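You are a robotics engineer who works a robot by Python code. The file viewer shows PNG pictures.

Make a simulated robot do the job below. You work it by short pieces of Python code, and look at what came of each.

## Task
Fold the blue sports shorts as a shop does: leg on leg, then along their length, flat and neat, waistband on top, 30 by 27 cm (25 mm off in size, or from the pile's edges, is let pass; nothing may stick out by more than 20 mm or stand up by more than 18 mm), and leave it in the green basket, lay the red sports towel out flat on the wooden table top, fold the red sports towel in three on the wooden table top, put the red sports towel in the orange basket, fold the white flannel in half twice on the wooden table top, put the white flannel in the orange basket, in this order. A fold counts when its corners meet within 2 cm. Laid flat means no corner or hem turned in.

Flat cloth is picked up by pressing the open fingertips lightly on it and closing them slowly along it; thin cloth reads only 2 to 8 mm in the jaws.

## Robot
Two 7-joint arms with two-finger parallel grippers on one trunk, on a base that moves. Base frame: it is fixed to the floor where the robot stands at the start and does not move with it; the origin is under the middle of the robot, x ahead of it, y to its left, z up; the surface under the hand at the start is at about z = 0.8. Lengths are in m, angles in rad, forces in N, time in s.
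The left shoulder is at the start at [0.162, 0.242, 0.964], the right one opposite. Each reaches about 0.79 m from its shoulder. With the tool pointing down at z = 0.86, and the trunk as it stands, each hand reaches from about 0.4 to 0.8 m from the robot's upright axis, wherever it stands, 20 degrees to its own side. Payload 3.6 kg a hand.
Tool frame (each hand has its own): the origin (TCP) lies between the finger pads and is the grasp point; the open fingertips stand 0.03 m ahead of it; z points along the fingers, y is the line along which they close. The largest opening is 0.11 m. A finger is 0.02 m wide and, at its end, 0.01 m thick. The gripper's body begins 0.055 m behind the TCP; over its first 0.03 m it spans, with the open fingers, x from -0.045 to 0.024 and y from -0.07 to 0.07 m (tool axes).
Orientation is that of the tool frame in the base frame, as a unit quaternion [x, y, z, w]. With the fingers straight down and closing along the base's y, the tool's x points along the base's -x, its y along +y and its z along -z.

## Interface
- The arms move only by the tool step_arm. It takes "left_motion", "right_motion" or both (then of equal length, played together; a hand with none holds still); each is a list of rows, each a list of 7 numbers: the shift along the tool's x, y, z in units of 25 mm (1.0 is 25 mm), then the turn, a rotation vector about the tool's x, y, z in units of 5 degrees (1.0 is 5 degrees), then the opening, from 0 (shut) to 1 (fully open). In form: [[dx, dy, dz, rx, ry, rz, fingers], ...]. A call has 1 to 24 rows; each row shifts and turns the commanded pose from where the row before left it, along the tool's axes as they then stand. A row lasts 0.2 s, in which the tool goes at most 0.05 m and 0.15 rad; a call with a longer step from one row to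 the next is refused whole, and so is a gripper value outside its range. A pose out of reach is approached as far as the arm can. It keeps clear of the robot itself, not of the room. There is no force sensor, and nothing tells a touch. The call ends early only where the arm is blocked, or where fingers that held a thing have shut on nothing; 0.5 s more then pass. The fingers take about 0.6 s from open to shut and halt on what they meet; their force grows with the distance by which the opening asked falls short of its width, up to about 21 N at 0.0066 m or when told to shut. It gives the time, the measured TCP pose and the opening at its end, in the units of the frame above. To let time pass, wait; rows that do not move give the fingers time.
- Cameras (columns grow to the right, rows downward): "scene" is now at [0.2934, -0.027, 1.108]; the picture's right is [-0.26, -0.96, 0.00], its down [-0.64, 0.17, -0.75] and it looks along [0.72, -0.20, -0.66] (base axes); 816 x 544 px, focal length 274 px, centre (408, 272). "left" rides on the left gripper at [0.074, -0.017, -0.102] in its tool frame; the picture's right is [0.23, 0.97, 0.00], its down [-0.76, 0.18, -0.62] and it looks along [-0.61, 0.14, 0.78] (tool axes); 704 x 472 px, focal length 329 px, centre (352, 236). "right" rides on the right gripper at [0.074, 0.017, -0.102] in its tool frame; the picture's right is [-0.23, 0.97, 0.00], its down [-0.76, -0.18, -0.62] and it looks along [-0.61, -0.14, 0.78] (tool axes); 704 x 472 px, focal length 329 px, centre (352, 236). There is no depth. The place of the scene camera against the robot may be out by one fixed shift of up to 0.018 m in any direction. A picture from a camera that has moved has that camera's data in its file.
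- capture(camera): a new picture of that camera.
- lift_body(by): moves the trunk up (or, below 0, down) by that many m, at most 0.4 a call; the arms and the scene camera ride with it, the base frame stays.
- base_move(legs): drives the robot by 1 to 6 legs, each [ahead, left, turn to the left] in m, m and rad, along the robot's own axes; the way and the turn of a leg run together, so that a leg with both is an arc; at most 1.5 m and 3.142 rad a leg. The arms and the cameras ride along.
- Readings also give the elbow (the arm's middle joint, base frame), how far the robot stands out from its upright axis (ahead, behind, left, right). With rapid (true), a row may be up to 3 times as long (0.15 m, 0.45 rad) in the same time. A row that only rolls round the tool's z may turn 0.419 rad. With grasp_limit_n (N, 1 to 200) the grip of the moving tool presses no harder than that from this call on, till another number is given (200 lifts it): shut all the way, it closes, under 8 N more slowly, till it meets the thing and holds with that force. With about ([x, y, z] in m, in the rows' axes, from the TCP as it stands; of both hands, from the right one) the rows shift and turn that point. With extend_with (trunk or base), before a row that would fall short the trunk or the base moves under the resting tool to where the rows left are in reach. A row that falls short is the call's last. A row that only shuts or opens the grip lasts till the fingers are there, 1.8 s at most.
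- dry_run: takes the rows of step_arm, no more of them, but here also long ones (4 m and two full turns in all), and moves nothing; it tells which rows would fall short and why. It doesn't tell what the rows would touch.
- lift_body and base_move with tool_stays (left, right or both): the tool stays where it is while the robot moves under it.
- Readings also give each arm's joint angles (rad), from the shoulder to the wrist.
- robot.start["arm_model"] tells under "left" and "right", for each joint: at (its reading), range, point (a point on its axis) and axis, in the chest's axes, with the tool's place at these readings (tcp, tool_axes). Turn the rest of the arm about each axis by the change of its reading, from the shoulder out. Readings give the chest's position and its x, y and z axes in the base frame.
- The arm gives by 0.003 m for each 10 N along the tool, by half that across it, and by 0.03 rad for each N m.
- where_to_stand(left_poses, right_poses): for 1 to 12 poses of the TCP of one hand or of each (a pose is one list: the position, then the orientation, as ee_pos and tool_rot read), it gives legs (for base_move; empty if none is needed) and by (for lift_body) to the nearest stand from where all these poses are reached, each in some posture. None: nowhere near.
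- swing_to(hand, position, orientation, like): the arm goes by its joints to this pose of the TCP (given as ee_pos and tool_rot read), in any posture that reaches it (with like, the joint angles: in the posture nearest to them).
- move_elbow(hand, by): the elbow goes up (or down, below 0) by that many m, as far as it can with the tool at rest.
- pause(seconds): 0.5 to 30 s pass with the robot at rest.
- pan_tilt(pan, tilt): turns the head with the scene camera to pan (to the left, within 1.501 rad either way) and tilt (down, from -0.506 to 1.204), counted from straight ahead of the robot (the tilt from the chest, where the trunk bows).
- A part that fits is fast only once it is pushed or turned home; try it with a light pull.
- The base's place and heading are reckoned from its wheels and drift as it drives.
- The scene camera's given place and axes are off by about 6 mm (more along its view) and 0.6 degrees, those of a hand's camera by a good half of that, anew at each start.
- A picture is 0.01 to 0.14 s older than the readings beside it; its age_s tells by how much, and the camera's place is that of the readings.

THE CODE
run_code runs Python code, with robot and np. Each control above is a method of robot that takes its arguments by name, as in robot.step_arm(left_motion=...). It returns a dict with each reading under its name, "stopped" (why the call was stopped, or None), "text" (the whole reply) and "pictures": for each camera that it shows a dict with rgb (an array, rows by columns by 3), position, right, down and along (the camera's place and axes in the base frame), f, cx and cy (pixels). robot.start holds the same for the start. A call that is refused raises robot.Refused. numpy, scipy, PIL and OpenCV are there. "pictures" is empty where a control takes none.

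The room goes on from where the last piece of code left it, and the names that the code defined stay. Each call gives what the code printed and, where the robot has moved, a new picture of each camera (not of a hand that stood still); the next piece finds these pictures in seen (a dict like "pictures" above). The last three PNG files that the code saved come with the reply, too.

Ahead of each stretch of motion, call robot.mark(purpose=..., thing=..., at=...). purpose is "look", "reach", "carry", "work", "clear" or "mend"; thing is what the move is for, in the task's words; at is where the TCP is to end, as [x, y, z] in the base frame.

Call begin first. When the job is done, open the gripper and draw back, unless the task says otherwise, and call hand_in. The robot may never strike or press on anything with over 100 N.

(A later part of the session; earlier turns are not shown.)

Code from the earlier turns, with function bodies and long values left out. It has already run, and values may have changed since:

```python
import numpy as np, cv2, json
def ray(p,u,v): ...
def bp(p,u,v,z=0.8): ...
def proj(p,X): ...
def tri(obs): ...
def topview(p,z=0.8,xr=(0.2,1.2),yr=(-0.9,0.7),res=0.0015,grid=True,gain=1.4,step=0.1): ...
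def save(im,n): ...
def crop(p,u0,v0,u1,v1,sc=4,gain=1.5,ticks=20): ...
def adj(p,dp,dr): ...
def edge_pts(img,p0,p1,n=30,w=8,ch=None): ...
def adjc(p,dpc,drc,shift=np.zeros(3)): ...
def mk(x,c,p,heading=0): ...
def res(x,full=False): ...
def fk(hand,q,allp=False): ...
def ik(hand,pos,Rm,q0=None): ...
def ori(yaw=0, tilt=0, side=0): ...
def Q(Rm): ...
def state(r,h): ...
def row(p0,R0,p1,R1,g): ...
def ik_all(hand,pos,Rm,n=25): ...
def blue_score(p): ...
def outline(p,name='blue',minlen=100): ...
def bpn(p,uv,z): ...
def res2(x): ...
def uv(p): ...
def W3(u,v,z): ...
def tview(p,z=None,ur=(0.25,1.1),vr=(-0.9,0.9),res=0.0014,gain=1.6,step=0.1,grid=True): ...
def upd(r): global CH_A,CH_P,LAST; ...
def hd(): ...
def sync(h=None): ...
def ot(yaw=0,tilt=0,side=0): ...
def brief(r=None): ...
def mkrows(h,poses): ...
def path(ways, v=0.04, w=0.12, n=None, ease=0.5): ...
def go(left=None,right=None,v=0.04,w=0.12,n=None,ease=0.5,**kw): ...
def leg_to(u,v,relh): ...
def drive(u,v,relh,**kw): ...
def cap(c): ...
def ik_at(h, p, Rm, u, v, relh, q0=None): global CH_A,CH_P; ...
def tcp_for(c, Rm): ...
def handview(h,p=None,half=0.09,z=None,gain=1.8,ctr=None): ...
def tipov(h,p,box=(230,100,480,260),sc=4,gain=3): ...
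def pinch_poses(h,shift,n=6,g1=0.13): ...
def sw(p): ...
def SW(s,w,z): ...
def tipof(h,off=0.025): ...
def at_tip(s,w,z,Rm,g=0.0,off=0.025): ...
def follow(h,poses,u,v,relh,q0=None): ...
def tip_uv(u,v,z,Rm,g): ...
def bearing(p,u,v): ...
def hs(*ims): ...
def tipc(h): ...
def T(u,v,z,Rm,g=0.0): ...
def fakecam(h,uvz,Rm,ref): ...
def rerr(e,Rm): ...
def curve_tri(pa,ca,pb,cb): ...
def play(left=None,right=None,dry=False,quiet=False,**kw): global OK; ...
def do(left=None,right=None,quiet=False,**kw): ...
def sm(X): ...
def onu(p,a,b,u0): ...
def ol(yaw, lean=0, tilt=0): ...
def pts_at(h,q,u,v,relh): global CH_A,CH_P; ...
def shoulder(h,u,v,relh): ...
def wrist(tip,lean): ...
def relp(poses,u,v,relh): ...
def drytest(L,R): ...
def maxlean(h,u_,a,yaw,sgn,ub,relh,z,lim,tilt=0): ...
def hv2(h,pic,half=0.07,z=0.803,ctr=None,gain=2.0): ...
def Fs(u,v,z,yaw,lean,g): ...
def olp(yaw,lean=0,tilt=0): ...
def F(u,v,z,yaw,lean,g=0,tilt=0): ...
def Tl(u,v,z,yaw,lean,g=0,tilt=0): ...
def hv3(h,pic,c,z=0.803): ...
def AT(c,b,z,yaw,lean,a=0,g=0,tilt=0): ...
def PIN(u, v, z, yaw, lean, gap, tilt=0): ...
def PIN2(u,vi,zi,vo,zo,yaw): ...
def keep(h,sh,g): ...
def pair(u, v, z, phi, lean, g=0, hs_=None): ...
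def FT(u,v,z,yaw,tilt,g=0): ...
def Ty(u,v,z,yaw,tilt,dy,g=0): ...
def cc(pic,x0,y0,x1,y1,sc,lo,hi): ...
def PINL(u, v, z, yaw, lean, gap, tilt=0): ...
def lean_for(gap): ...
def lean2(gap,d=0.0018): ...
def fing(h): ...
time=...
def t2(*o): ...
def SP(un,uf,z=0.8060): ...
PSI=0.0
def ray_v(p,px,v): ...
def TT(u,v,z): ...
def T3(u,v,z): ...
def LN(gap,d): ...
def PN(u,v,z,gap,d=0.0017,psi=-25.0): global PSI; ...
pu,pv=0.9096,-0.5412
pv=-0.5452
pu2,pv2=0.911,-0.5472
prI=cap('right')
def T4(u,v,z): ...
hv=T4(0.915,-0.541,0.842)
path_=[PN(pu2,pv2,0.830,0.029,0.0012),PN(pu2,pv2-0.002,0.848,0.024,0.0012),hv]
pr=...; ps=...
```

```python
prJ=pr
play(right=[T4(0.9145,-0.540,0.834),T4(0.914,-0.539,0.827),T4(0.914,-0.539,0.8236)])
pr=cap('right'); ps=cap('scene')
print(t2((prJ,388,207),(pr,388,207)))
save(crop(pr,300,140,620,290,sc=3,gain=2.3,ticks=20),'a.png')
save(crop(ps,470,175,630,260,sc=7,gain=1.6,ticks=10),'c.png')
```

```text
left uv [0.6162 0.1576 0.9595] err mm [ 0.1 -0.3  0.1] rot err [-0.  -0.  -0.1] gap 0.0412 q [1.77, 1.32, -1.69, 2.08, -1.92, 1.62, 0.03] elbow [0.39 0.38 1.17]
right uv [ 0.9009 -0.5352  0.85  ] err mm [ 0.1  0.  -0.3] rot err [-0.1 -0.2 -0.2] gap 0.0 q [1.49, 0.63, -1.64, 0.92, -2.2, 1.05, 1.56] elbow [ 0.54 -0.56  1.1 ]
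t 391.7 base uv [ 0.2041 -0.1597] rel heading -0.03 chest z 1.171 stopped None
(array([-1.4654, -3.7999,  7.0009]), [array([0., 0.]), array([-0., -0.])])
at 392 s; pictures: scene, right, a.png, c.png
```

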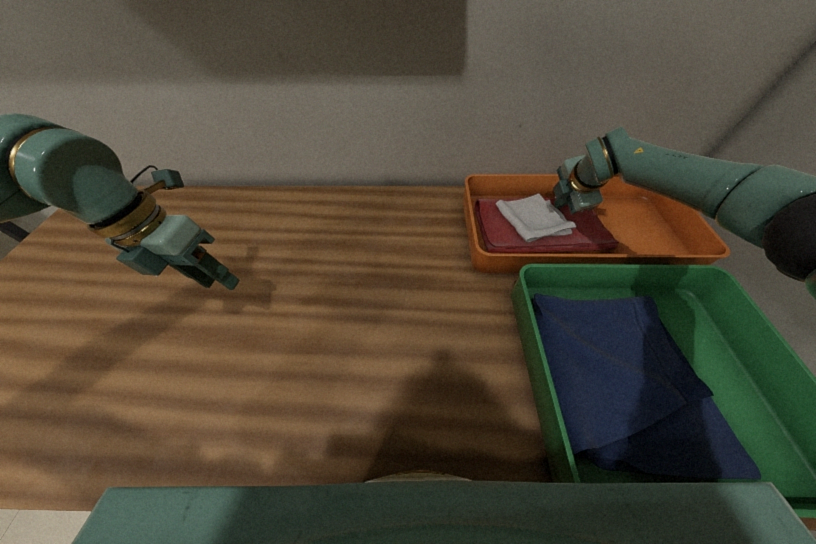

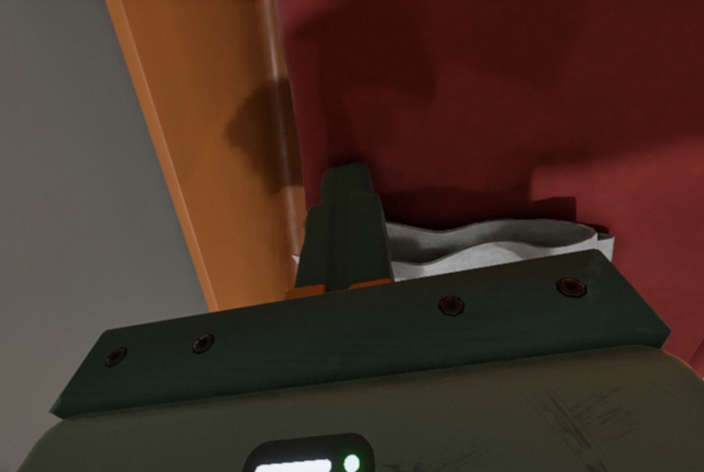

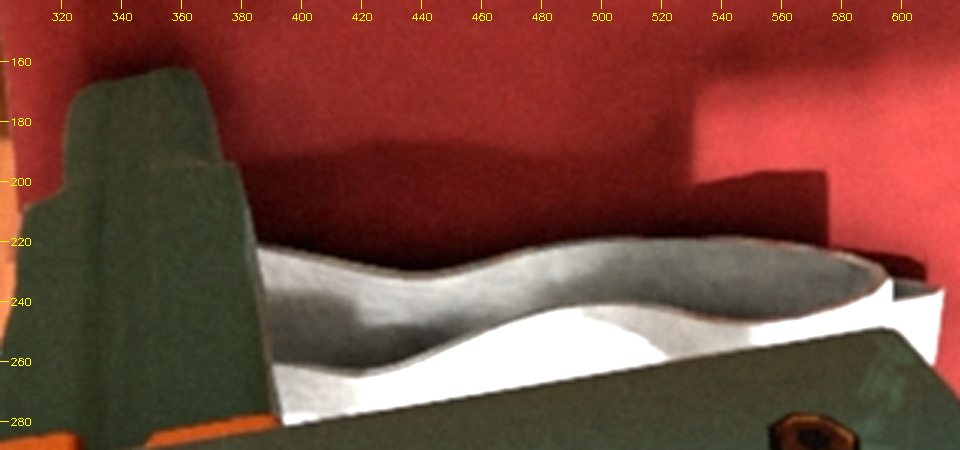

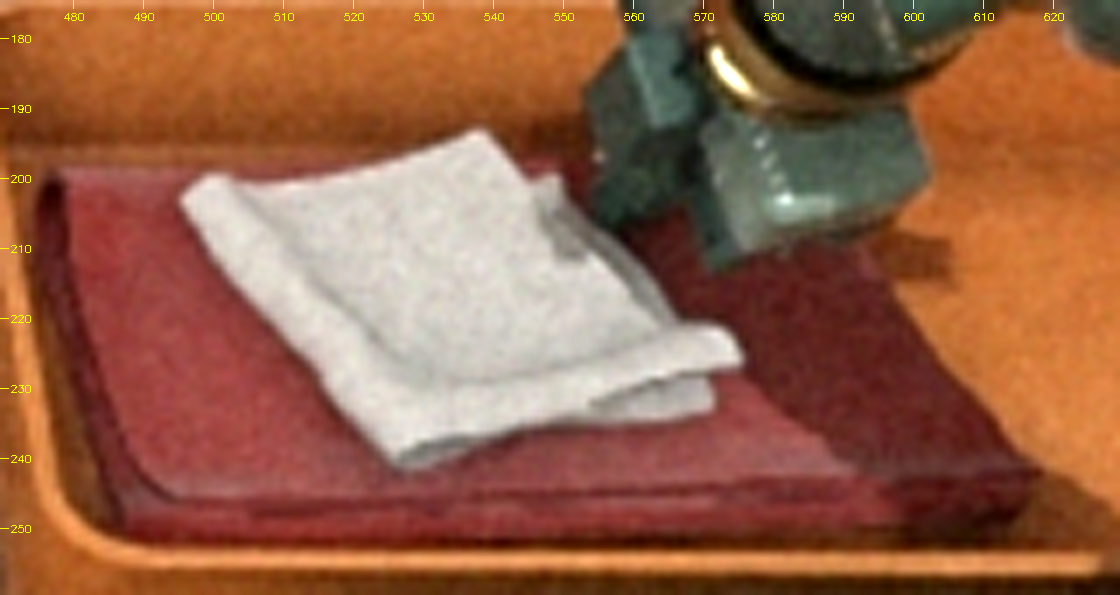

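```python
prK=pr; psK=ps
play(right=[T4(0.9145,-0.535,0.824),T4(0.9165,-0.5315,0.824),T4(0.919,-0.528,0.824),T4(0.9215,-0.5245,0.824),T4(0.924,-0.521,0.824)])
pr=cap('right'); ps=cap('scene')
save(crop(pr,260,140,620,290,sc=3,gain=2.3,ticks=20),'a.png')
ims=[cap('scene')['rgb'].astype(float) for _ in range(5)]
pm=dict(ps); pm['rgb']=np.mean(ims,0).astype(np.uint8)
save(crop(pm,470,175,630,260,sc=7,gain=1.6,ticks=10),'c.png')
```

```text
left uv [0.6161 0.1575 0.9596] err mm [ 0.  -0.4  0.2] rot err [-0.  -0.  -0.1] gap 0.0412 q [1.77, 1.32, -1.69, 2.08, -1.92, 1.62, 0.03] elbow [0.39 0.38 1.17]
right uv [ 0.9107 -0.5174  0.8507] err mm [-0.1 -0.2 -0. ] rot err [-0.1 -0.2 -0.2] gap 0.0 q [1.49, 0.57, -1.64, 0.85, -2.2, 1.06, 1.56] elbow [ 0.55 -0.55  1.1 ]
t 393.2 base uv [ 0.2041 -0.1597] rel heading -0.03 chest z 1.171 stopped None
at 393 s; pictures: scene, right, a.png, c.png
```

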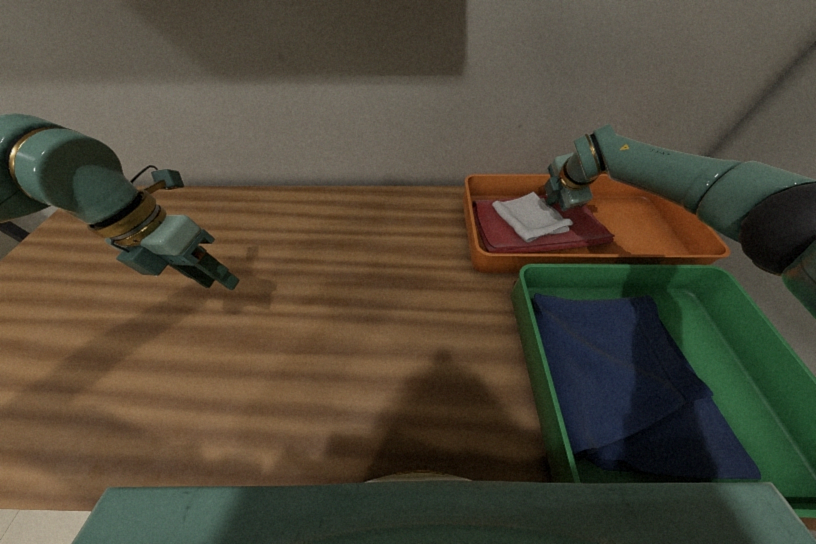

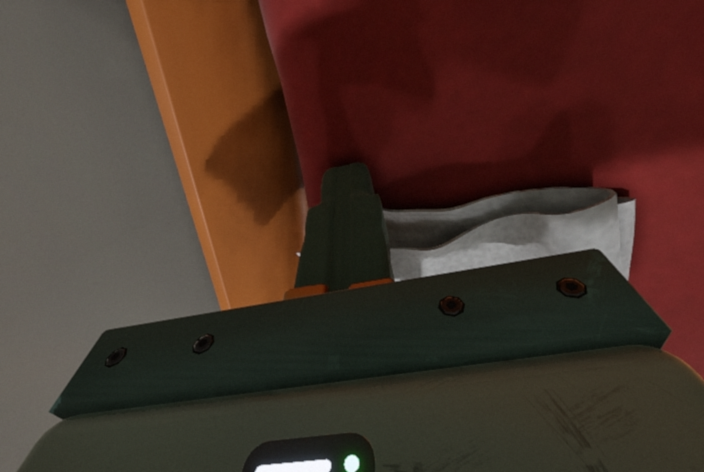

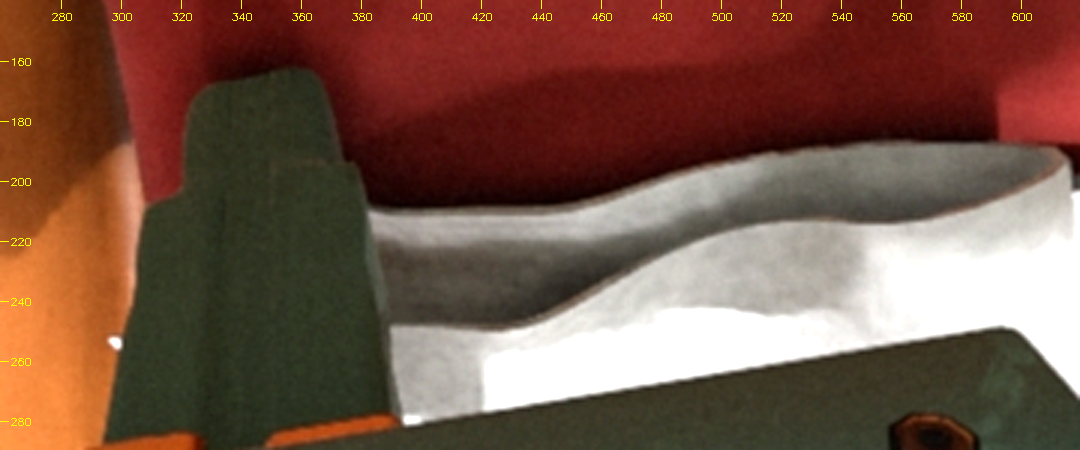

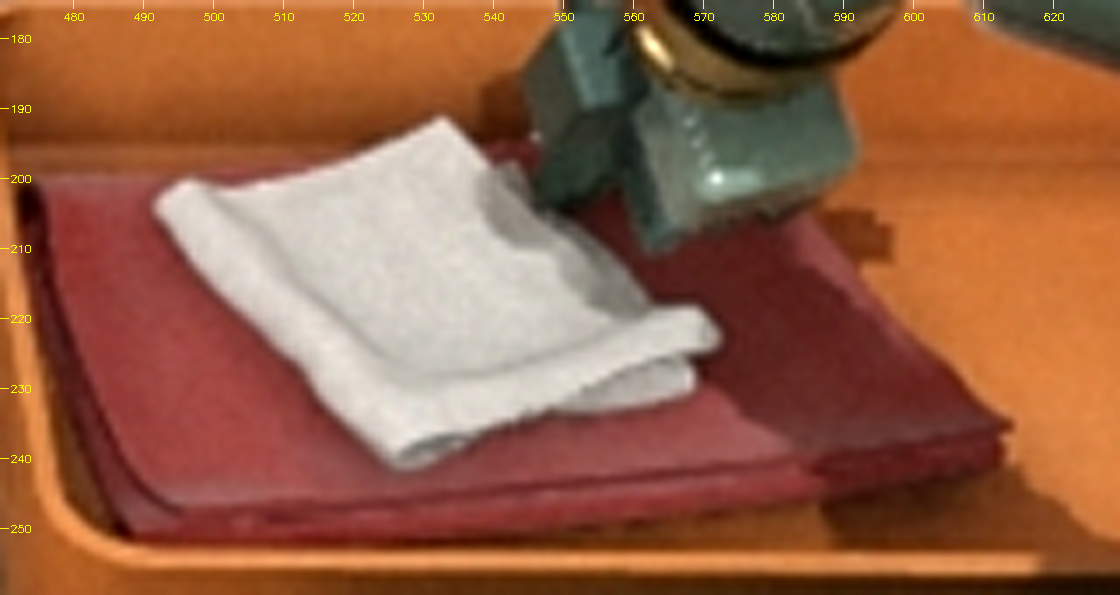

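```python
play(right=[T4(0.921,-0.526,0.8238),T4(0.918,-0.531,0.8236),T4(0.915,-0.536,0.8236),T4(0.912,-0.540,0.8236),T4(0.9095,-0.543,0.8236),T4(0.9095,-0.543,0.827)])
pr=cap('right'); ps=cap('scene')
prK=pr
save(crop(pr,260,140,620,290,sc=3,gain=2.3,ticks=20),'a.png')
ims=[cap('scene')['rgb'].astype(float) for _ in range(5)]
pm=dict(ps); pm['rgb']=np.mean(ims,0).astype(np.uint8); psK=pm
save(crop(pm,470,175,630,260,sc=7,gain=1.6,ticks=10),'c.png')
```

```text
left uv [0.6162 0.1576 0.9595] err mm [ 0.1 -0.3  0.1] rot err [-0.  -0.  -0.1] gap 0.0412 q [1.77, 1.32, -1.69, 2.08, -1.92, 1.62, 0.03] elbow [0.39 0.38 1.17]
right uv [ 0.8961 -0.539   0.8527] err mm [-0.3  0.3 -1. ] rot err [-0.1 -0.2 -0.2] gap 0.0 q [1.5, 0.66, -1.64, 0.96, -2.21, 1.06, 1.58] elbow [ 0.54 -0.57  1.1 ]
t 394.6 base uv [ 0.2041 -0.1597] rel heading -0.03 chest z 1.171 stopped None
at 395 s; pictures: scene, right, a.png, c.png
```

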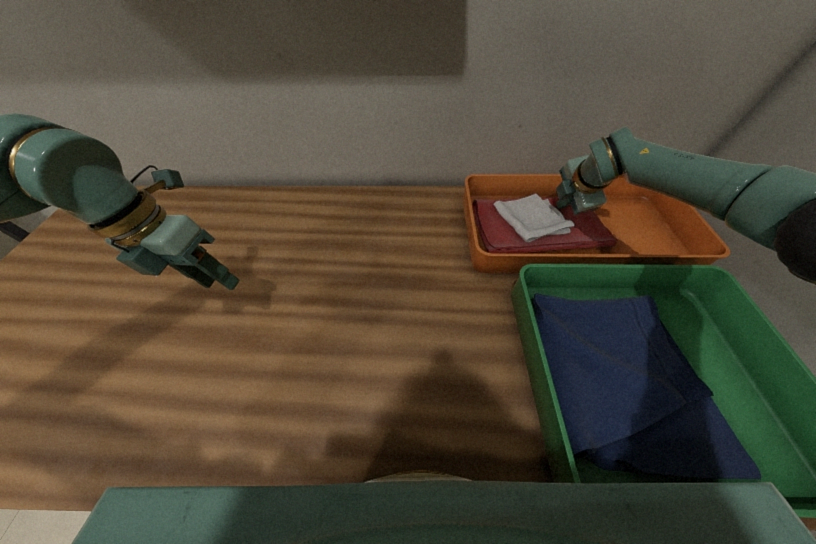

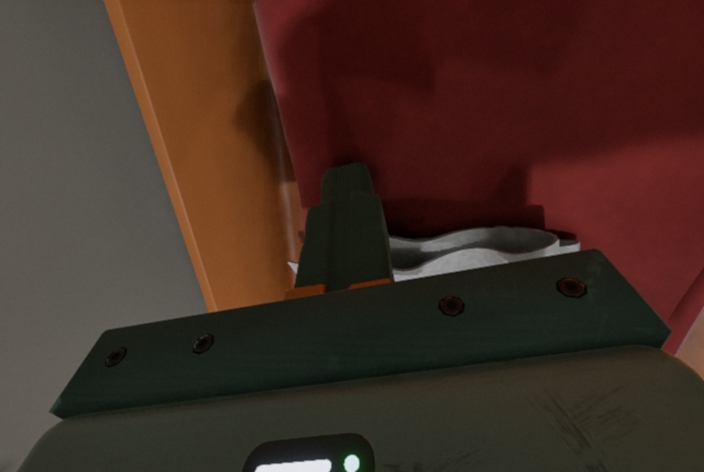

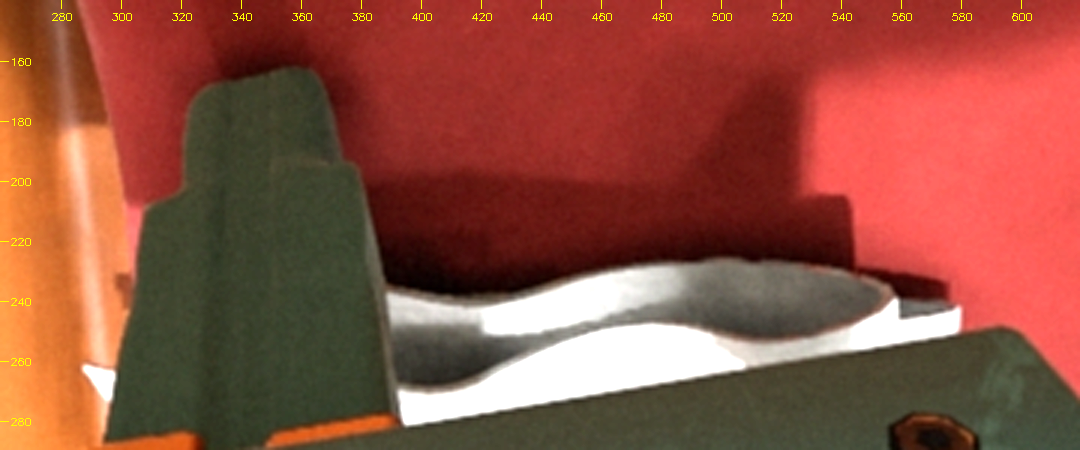

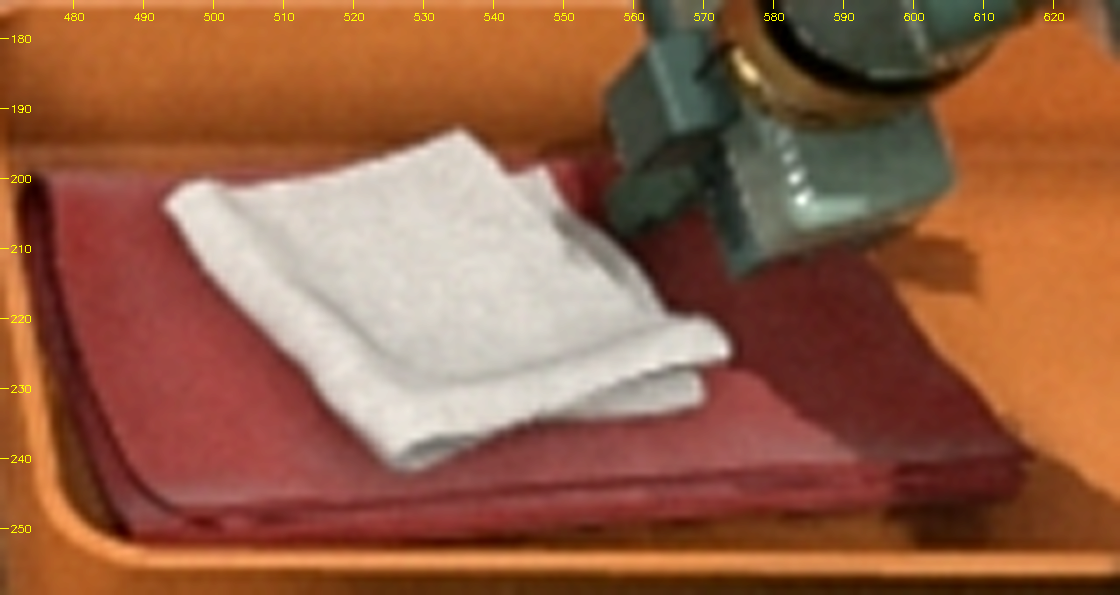

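```python
play(right=[T4(0.901,-0.541,0.8285),T4(0.893,-0.539,0.8285)])
pr=cap('right')
ims=[cap('right')['rgb'].astype(float) for _ in range(4)]
prK=dict(pr); prK['rgb']=np.mean(ims,0).astype(np.uint8)
save(crop(prK,220,150,460,310,sc=5,gain=2.3,ticks=10),'a.png')
save(tview(prK,0.824,(0.85,0.97),(-0.58,-0.44),res=0.0002,step=0.01,gain=2.0),'b.png')
```

```text
left uv [0.6162 0.1575 0.9595] err mm [ 0.1 -0.4  0.1] rot err [0. 0. 0.] gap 0.0412 q [1.77, 1.32, -1.69, 2.08, -1.92, 1.62, 0.03] elbow [0.39 0.38 1.17]
right uv [ 0.8794 -0.5354  0.8551] err mm [-0.4 -0.2 -0.1] rot err [-0.2 -0.3 -0.2] gap 0.0 q [1.52, 0.72, -1.7, 1.1, -2.25, 1.06, 1.68] elbow [ 0.53 -0.59  1.11]
t 395.5 base uv [ 0.2041 -0.1597] rel heading -0.03 chest z 1.1711 stopped None
at 395 s; pictures: scene, right, a.png, b.png
```

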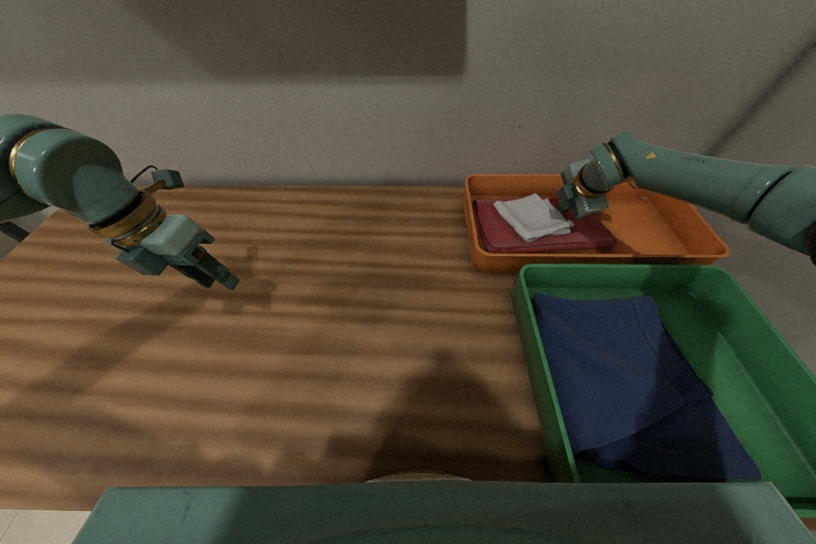

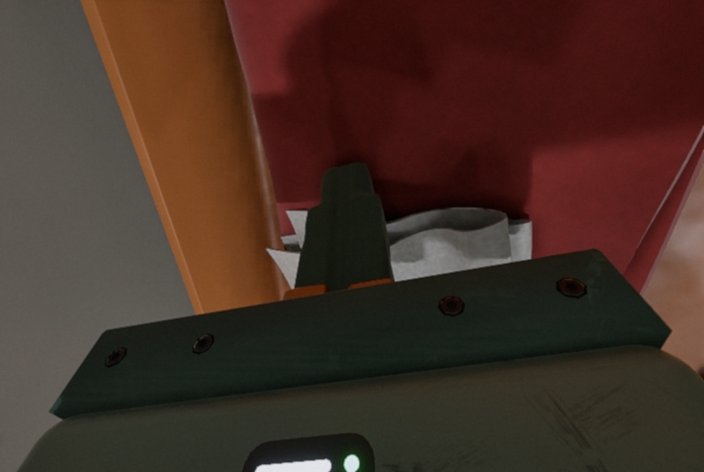

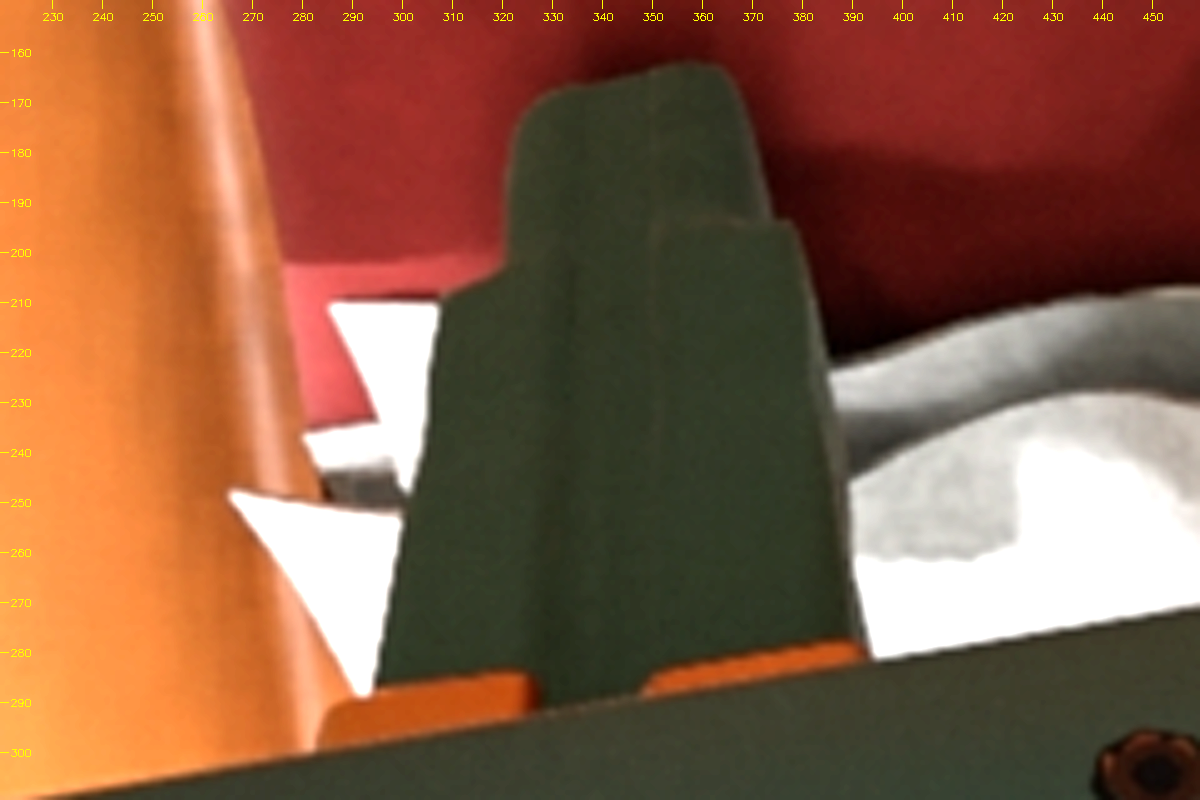

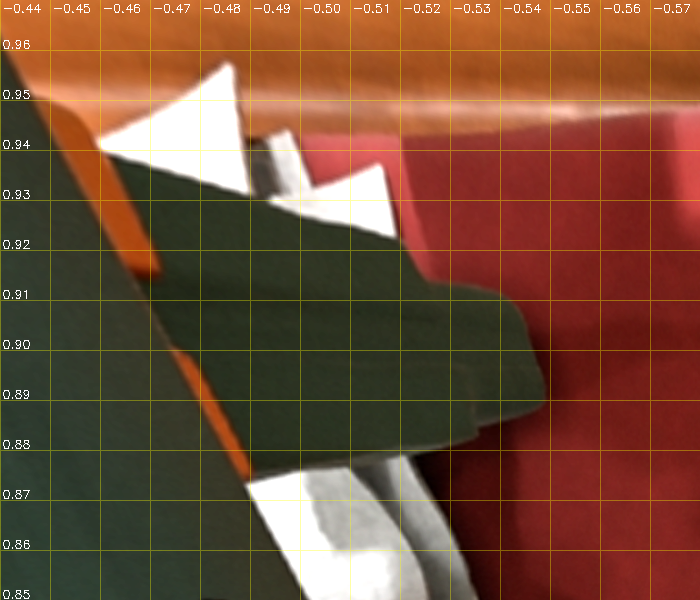

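```python
play(right=[T4(0.894,-0.535,0.8275),T4(0.8955,-0.531,0.8272),T4(0.8975,-0.527,0.8272),T4(0.8995,-0.523,0.8272),T4(0.9015,-0.519,0.8272)])
pr=cap('right'); ps=cap('scene')
save(crop(pr,220,150,620,310,sc=3,gain=2.0,ticks=20),'a.png')
save(tview(pr,0.824,(0.85,0.97),(-0.58,-0.44),res=0.0002,step=0.01,gain=2.0),'b.png')
ims=[cap('scene')['rgb'].astype(float) for _ in range(5)]
pm=dict(ps); pm['rgb']=np.mean(ims,0).astype(np.uint8)
save(crop(pm,470,175,630,260,sc=7,gain=1.6,ticks=10),'c.png')
```

```text
left uv [0.6163 0.1577 0.9594] err mm [ 0.2 -0.2  0. ] rot err [-0.  -0.  -0.1] gap 0.0412 q [1.77, 1.32, -1.69, 2.08, -1.92, 1.62, 0.03] elbow [0.39 0.38 1.17]
right uv [ 0.8885 -0.5158  0.8534] err mm [ 0.1 -0.5 -0.5] rot err [-0.1 -0.2 -0.2] gap 0.0 q [1.52, 0.66, -1.69, 1.05, -2.26, 1.08, 1.69] elbow [ 0.54 -0.57  1.11]
t 396.8 base uv [ 0.2041 -0.1597] rel heading -0.03 chest z 1.1711 stopped None
at 397 s; pictures: scene, right, a.png, b.png, c.png
```

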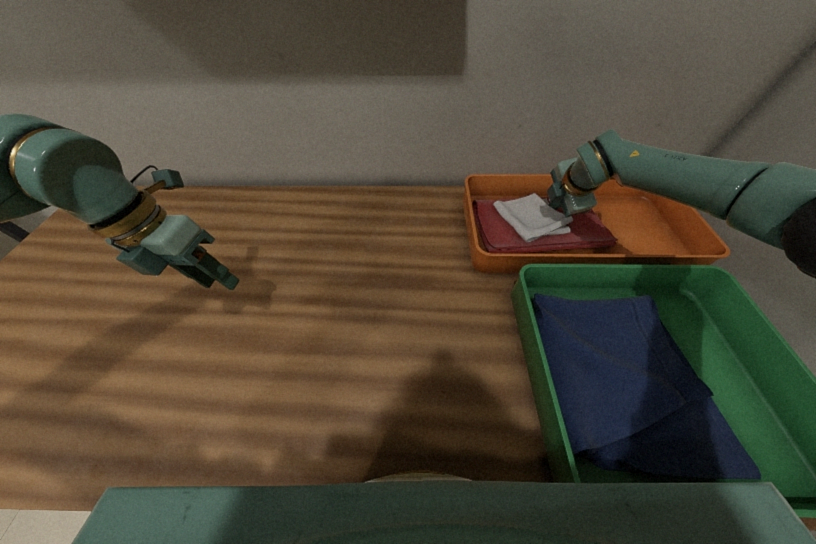

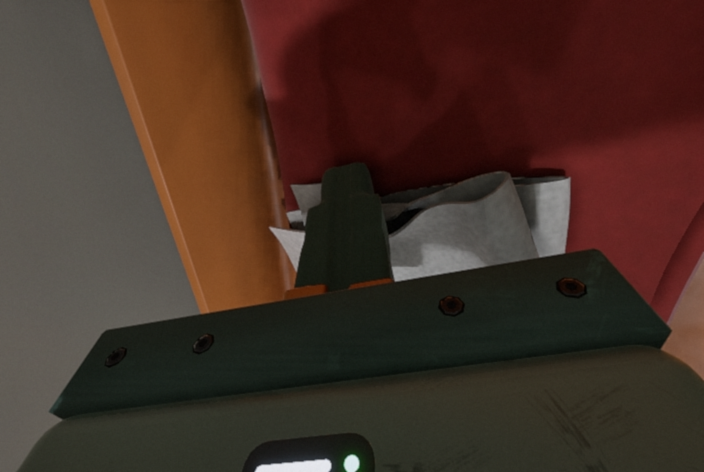

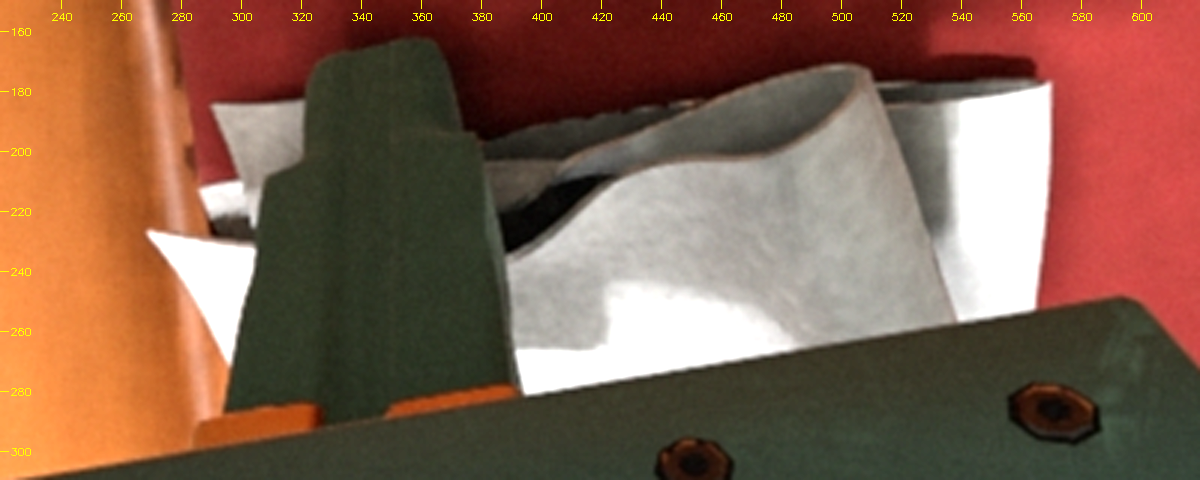

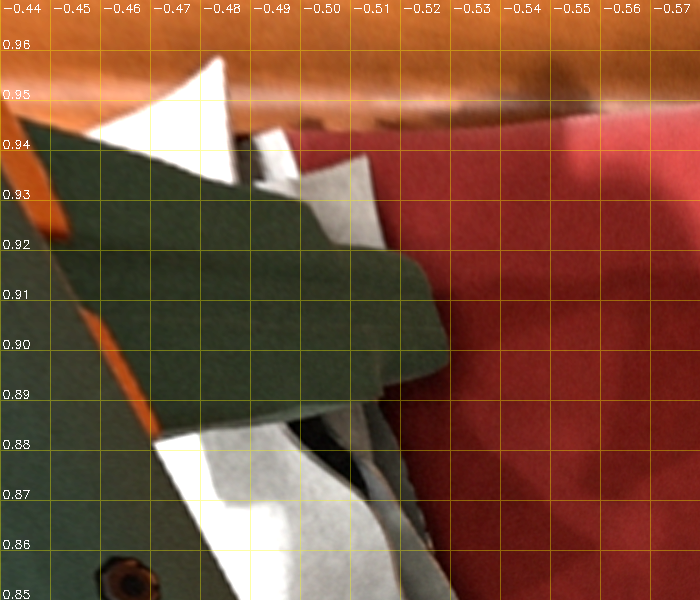

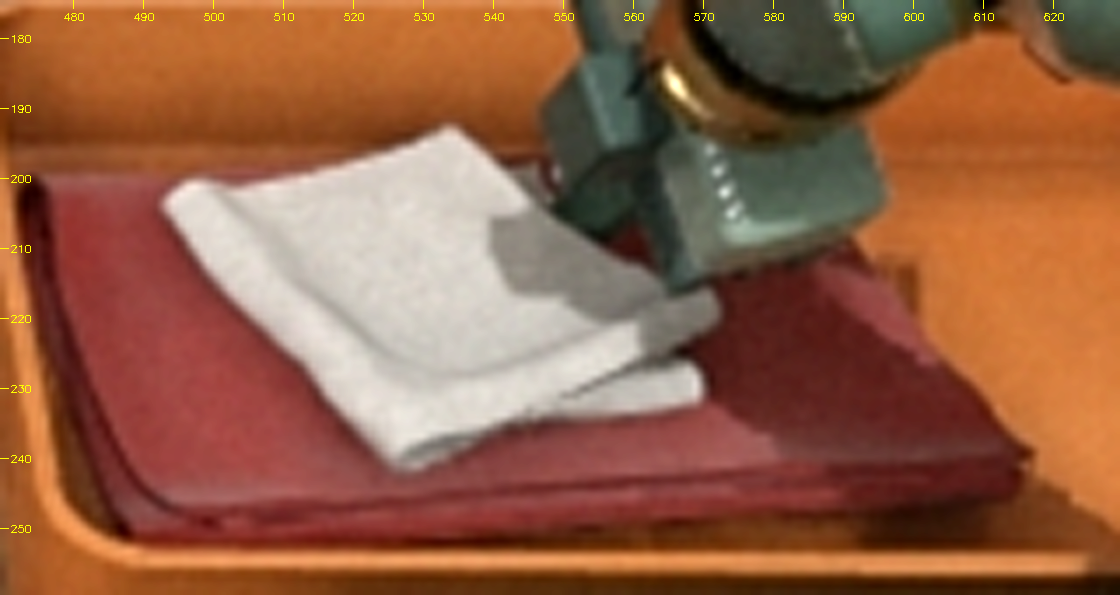

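```python
print(t2((prK,285.5,210),(psK,547.5,198.3)), t2((prK,265.5,247.5),(psK,535.5,192.7)))
def T5(u,v,z): return Tl(u,v,z,-258,-8,0,30)
seq=[T4(0.906,-0.526,0.828),Tl(0.918,-0.530,0.829,-260,-8,0,28),T5(0.929,-0.528,0.8268),T5(0.930,-0.523,0.8265),T5(0.9315,-0.519,0.8265),T5(0.933,-0.515,0.8265),T5(0.9345,-0.511,0.8268),T5(0.936,-0.507,0.827)]
play(right=seq,dry=True); print(OK)
if OK:
    play(right=seq)
    pr=cap('right'); ps=cap('scene')
    save(crop(pr,220,130,660,310,sc=3,gain=2.0,ticks=20),'a.png')
    ims=[cap('scene')['rgb'].astype(float) for _ in range(5)]
    pm=dict(ps); pm['rgb']=np.mean(ims,0).astype(np.uint8)
    save(crop(pm,470,175,630,260,sc=7,gain=1.6,ticks=10),'c.png')
```

```text
(array([ 0.9401, -0.5146,  0.8209]), [array([-0.2,  0. ]), array([0., 0.])]) (array([ 0.9579, -0.4868,  0.8245]), [array([-1.1,  0.3]), array([0. , 0.3])])
True
left uv [0.6162 0.1575 0.9595] err mm [ 0.1 -0.4  0.1] rot err [-0.  -0.  -0.1] gap 0.0412 q [1.77, 1.32, -1.69, 2.08, -1.92, 1.62, 0.03] elbow [0.39 0.38 1.17]
right uv [ 0.9216 -0.504   0.8526] err mm [ 0.6 -0.6 -0.1] rot err [ 0.1 -0.1 -0.2] gap 0.0 q [1.5, 0.55, -1.66, 0.87, -2.22, 0.98, 1.58] elbow [ 0.56 -0.54  1.1 ]
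t 398.9 base uv [ 0.2041 -0.1597] rel heading -0.03 chest z 1.1711 stopped None
at 399 s; pictures: scene, right, a.png, c.png
```

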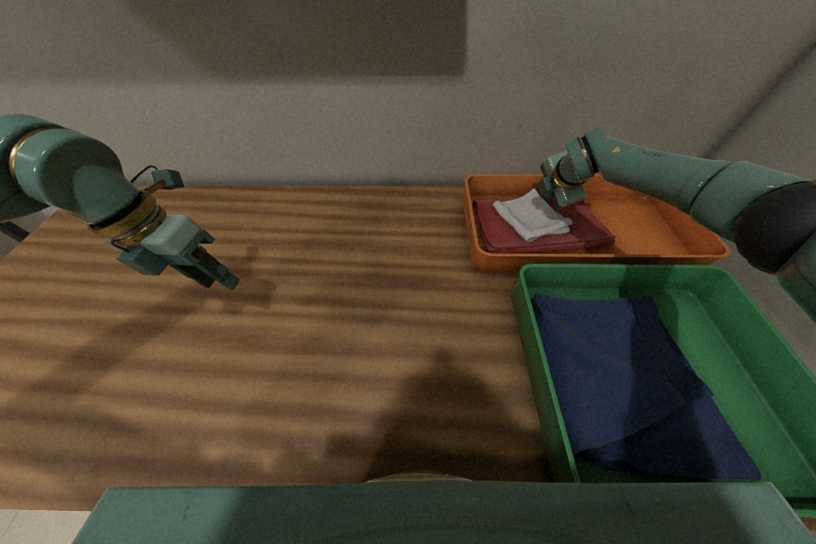

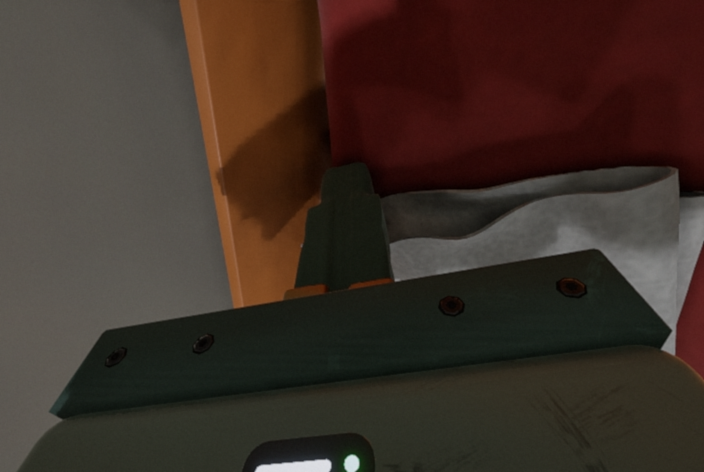

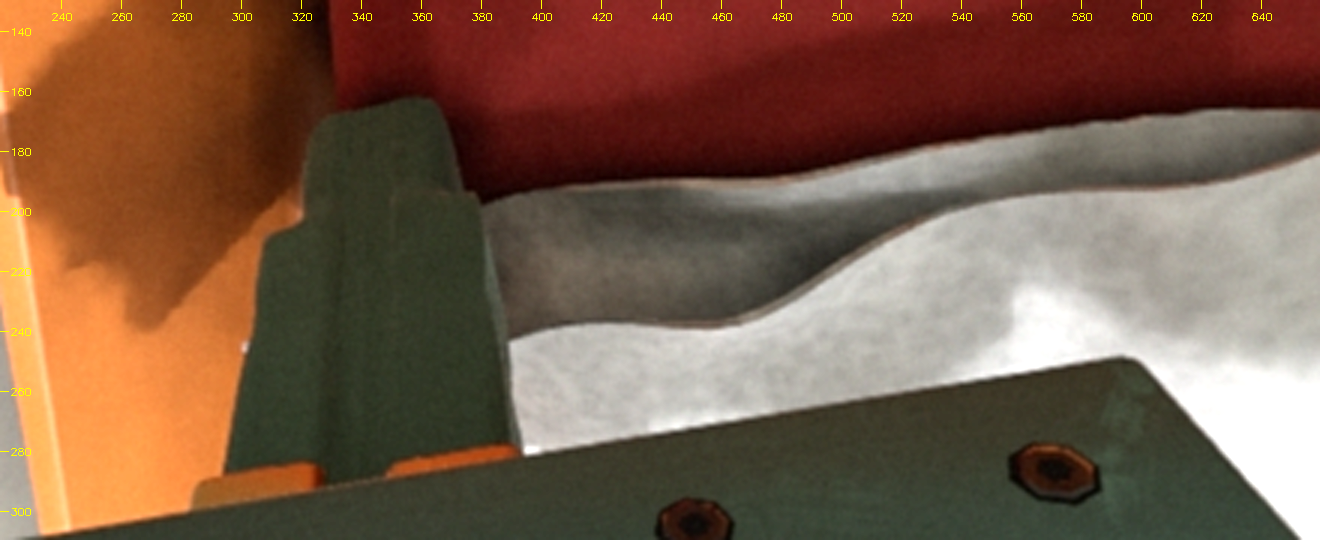

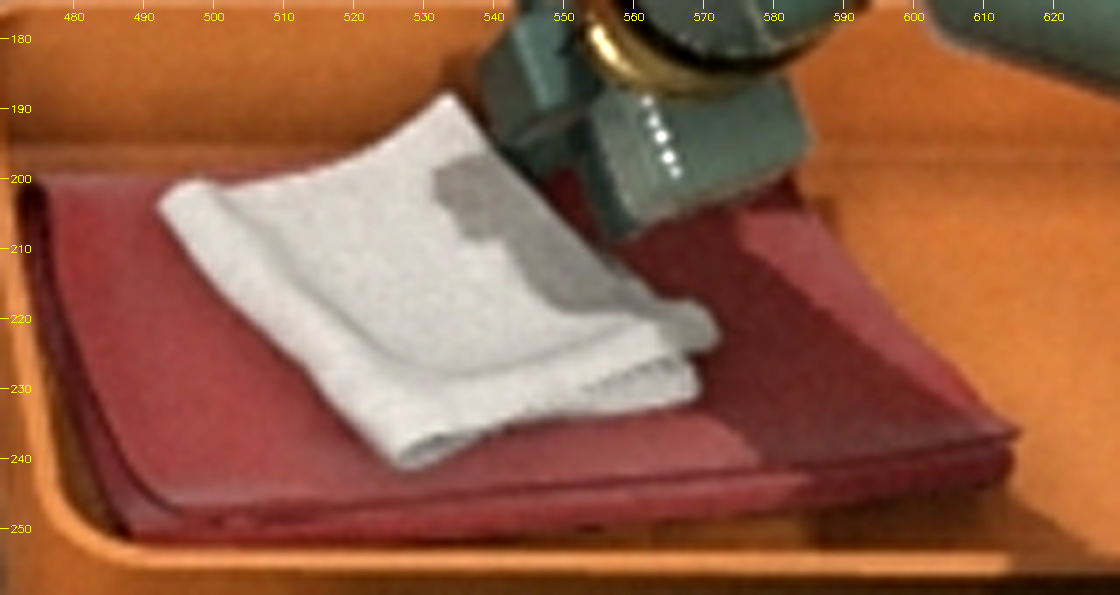

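```python
hv=Tl(0.905,-0.445,0.875,-195,0,0,26)
path_=[T5(0.935,-0.510,0.842),Tl(0.925,-0.505,0.872,-245,-6,0,28),hv]
go(right=path_,dry=True); print(OK)
if OK:
    robot.mark(purpose="mend",thing="white flannel",at=[float(x) for x in hv[0]])
    do(right=path_,v=0.016,w=0.14)
    time.sleep(1.5)
    def avg(c,n=4):
        p=cap(c); ims=[p['rgb'].astype(float)]+[cap(c)['rgb'].astype(float) for _ in range(n-1)]
        p=dict(p); p['rgb']=np.mean(ims,0).astype(np.uint8); return p
    pr=avg('right'); ps=avg('scene')
    save(tview(pr,0.824,(0.82,0.98),(-0.64,-0.33),res=0.0003,step=0.02,gain=2.0),'b.png')
    save(crop(ps,465,170,630,262,sc=7,gain=1.6,ticks=10),'c.png')
```

```text
True
left uv [0.6162 0.1575 0.9595] err mm [ 0.1 -0.4  0.1] rot err [-0.  -0.  -0.1] gap 0.0412 q [1.77, 1.32, -1.69, 2.08, -1.92, 1.62, 0.03] elbow [0.39 0.38 1.17]
right uv [ 0.8925 -0.4449  0.9021] err mm [0.7 0.1 0.1] rot err [-0.2 -0.2  0.1] gap 0.0 q [1.67, 0.62, -1.79, 1.16, -2.1, 1.09, 0.62] elbow [ 0.55 -0.56  1.14]
t 401.5 base uv [ 0.2041 -0.1597] rel heading -0.03 chest z 1.1711 stopped None
at 402 s; pictures: scene, right, b.png, c.png
```

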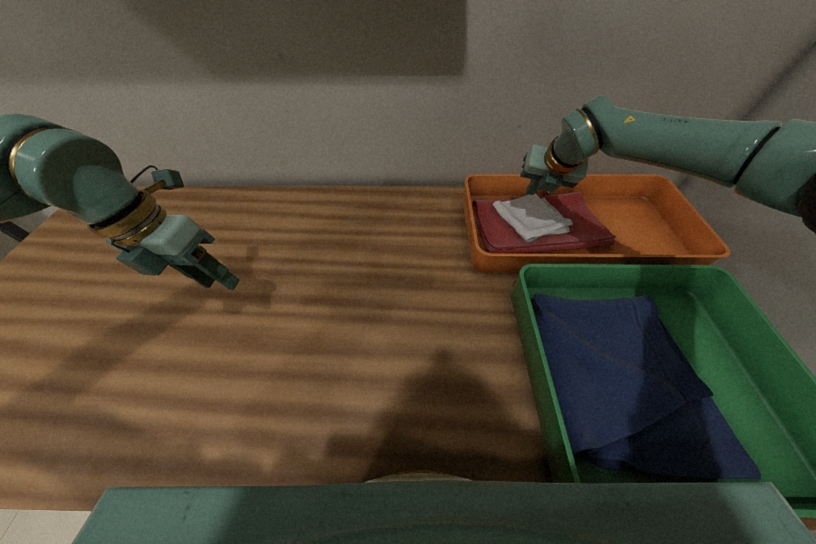

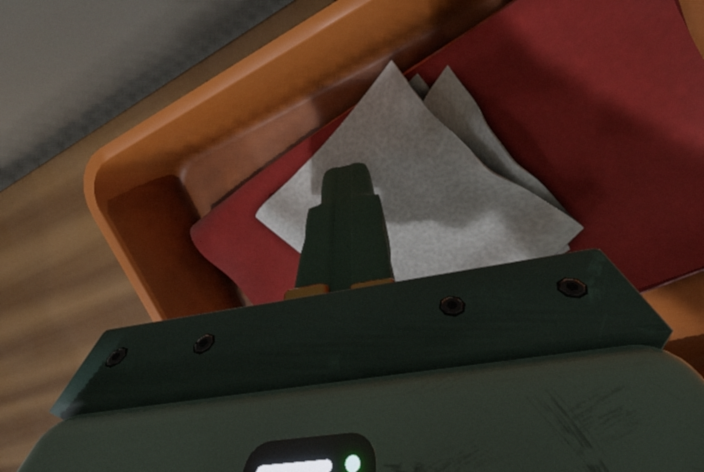

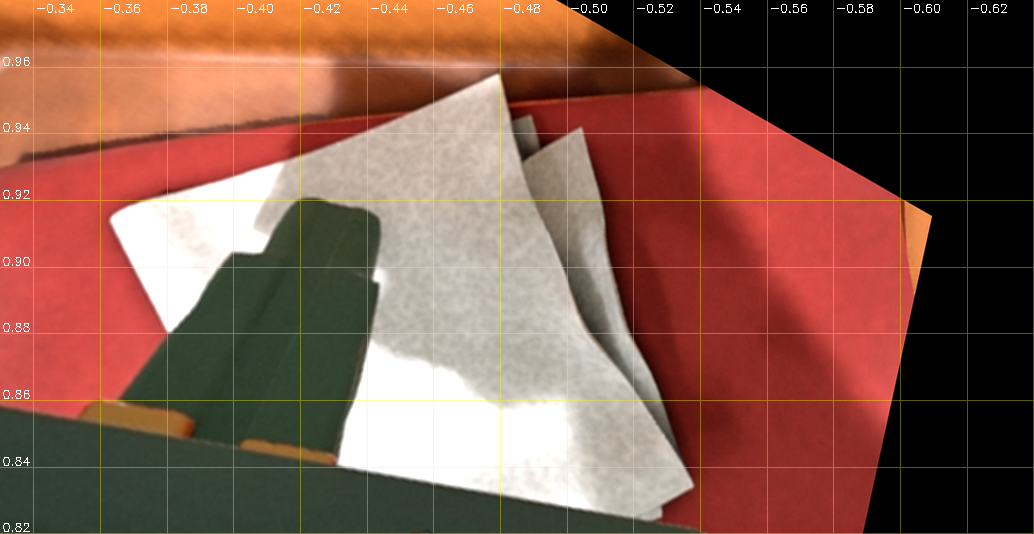

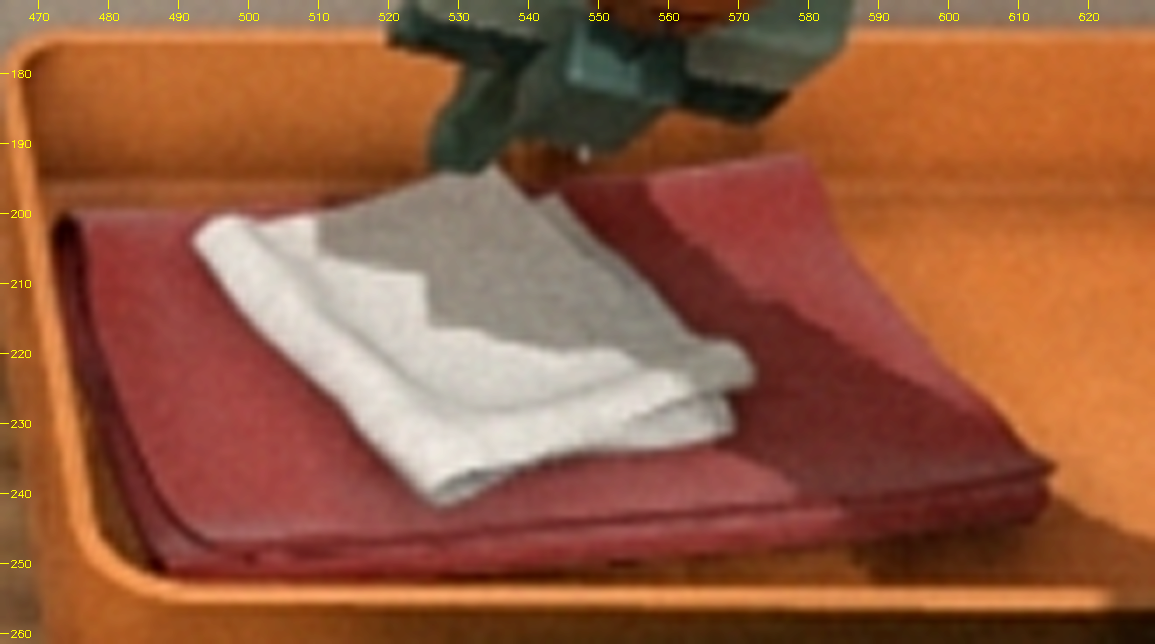

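```python
pr=avg('right',8)
save(crop(pr,380,50,470,120,sc=12,gain=3.0,ticks=10),'a.png')
print('top',t2((pr,391.5,59.5),(ps,535,193)))
print('3rd',t2((pr,448.5,64),(ps,543.8,197.3)))
print('bottom',uv(bp(pr,418.5,73,0.822)))
print('top tube end',t2((pr,583,228),(ps,572,223)))
print('bottom tube end',uv(bp(ps,569,230,0.825)))
```

```text
top (array([ 0.9557, -0.4816,  0.8278]), [array([4.7, 0.8]), array([-0.9, -0.5])])
3rd (array([ 0.9425, -0.5051,  0.8225]), [array([ 0.1, -0. ]), array([-0., -0.])])
bottom [ 0.94585617 -0.48980613  0.822     ]
top tube end (array([ 0.8371, -0.536 ,  0.8325]), [array([2.3, 0.1]), array([-0.5,  0. ])])
bottom tube end [ 0.82172257 -0.52821799  0.825     ]
at 402 s; pictures: a.png
```

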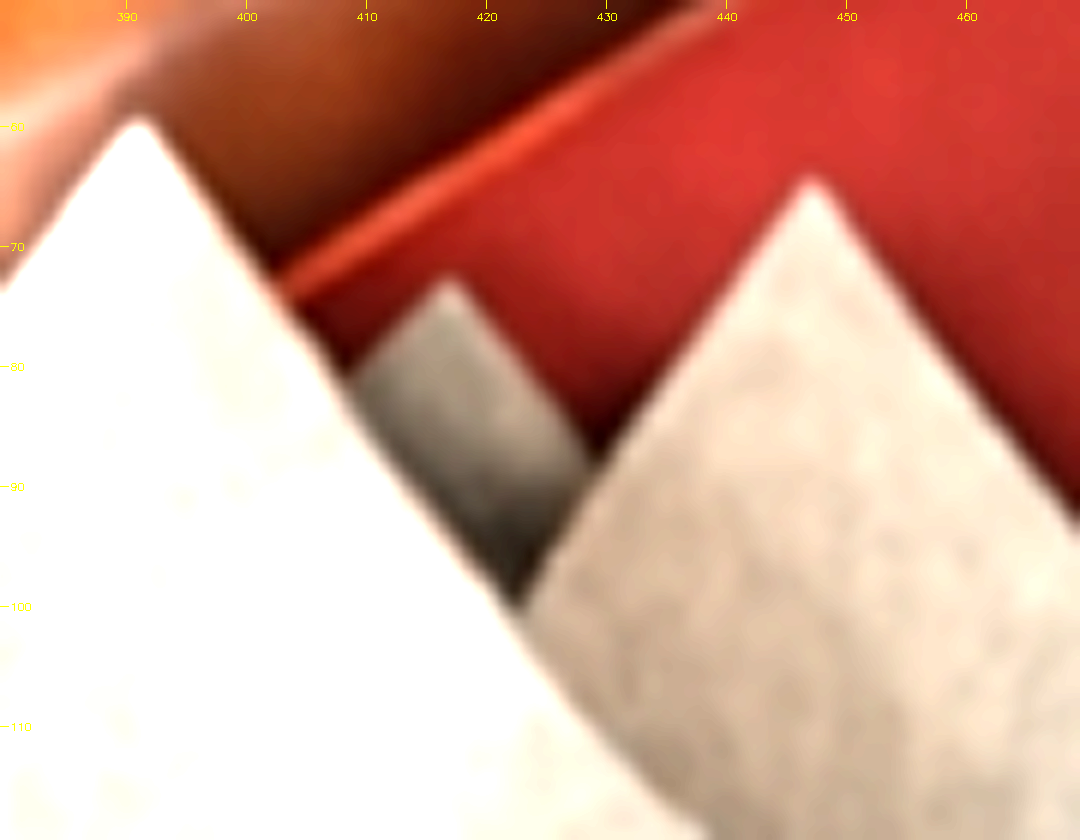

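```python
hh=np.array([np.cos(np.radians(19)),np.sin(np.radians(19))]); nn=np.array([-hh[1],hh[0]])
def PH(c,z,gap,lean=None,g=None,tilt=13):
    global PSI
    PSI=19.0
    if lean is None: lean=min(14.0,np.degrees(np.arcsin(min(1,0.0047/gap))))
    p=PINL(c[0],c[1],z+0.006*np.sin(np.radians(max(lean,0))),-180,lean,gap,tilt)
    PSI=0.0
    return p if g is None else (p[0],p[1],g)
pin=np.array([0.8715,-0.4215])
hv=PH(pin,0.852,0.050)
go(right=[hv,PH(pin,0.8228,0.05),PH(pin,0.8228,0.006),PH(pin+0.012*nn,0.828,0.006),PH(pin+0.012*nn,0.86,0.05)],dry=True); print(OK)
if OK:
    robot.mark(purpose="mend",thing="white flannel",at=[float(x) for x in PH(pin,0.8228,0.05)[0]])
    do(right=[hv],v=0.016,w=0.12)
    pr=avg('right'); ps=avg('scene')
    save(tview(pr,0.828,(0.78,0.98),(-0.58,-0.32),res=0.0003,step=0.02,gain=2.0),'b.png')
```

```text
True
left uv [0.6163 0.1577 0.9595] err mm [ 0.2 -0.2  0.1] rot err [-0.  -0.  -0.1] gap 0.0412 q [1.77, 1.32, -1.69, 2.08, -1.92, 1.62, 0.03] elbow [0.39 0.38 1.17]
right uv [ 0.8578 -0.4023  0.8841] err mm [-0.1  0.5  0.1] rot err [-0.   0.  -0.1] gap 0.05 q [1.66, 0.55, -1.79, 1.04, -1.79, 1.27, -0.2] elbow [ 0.56 -0.54  1.14]
t 403.2 base uv [ 0.2041 -0.1597] rel heading -0.03 chest z 1.1711 stopped None
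at 403 s; pictures: scene, right, b.png
```

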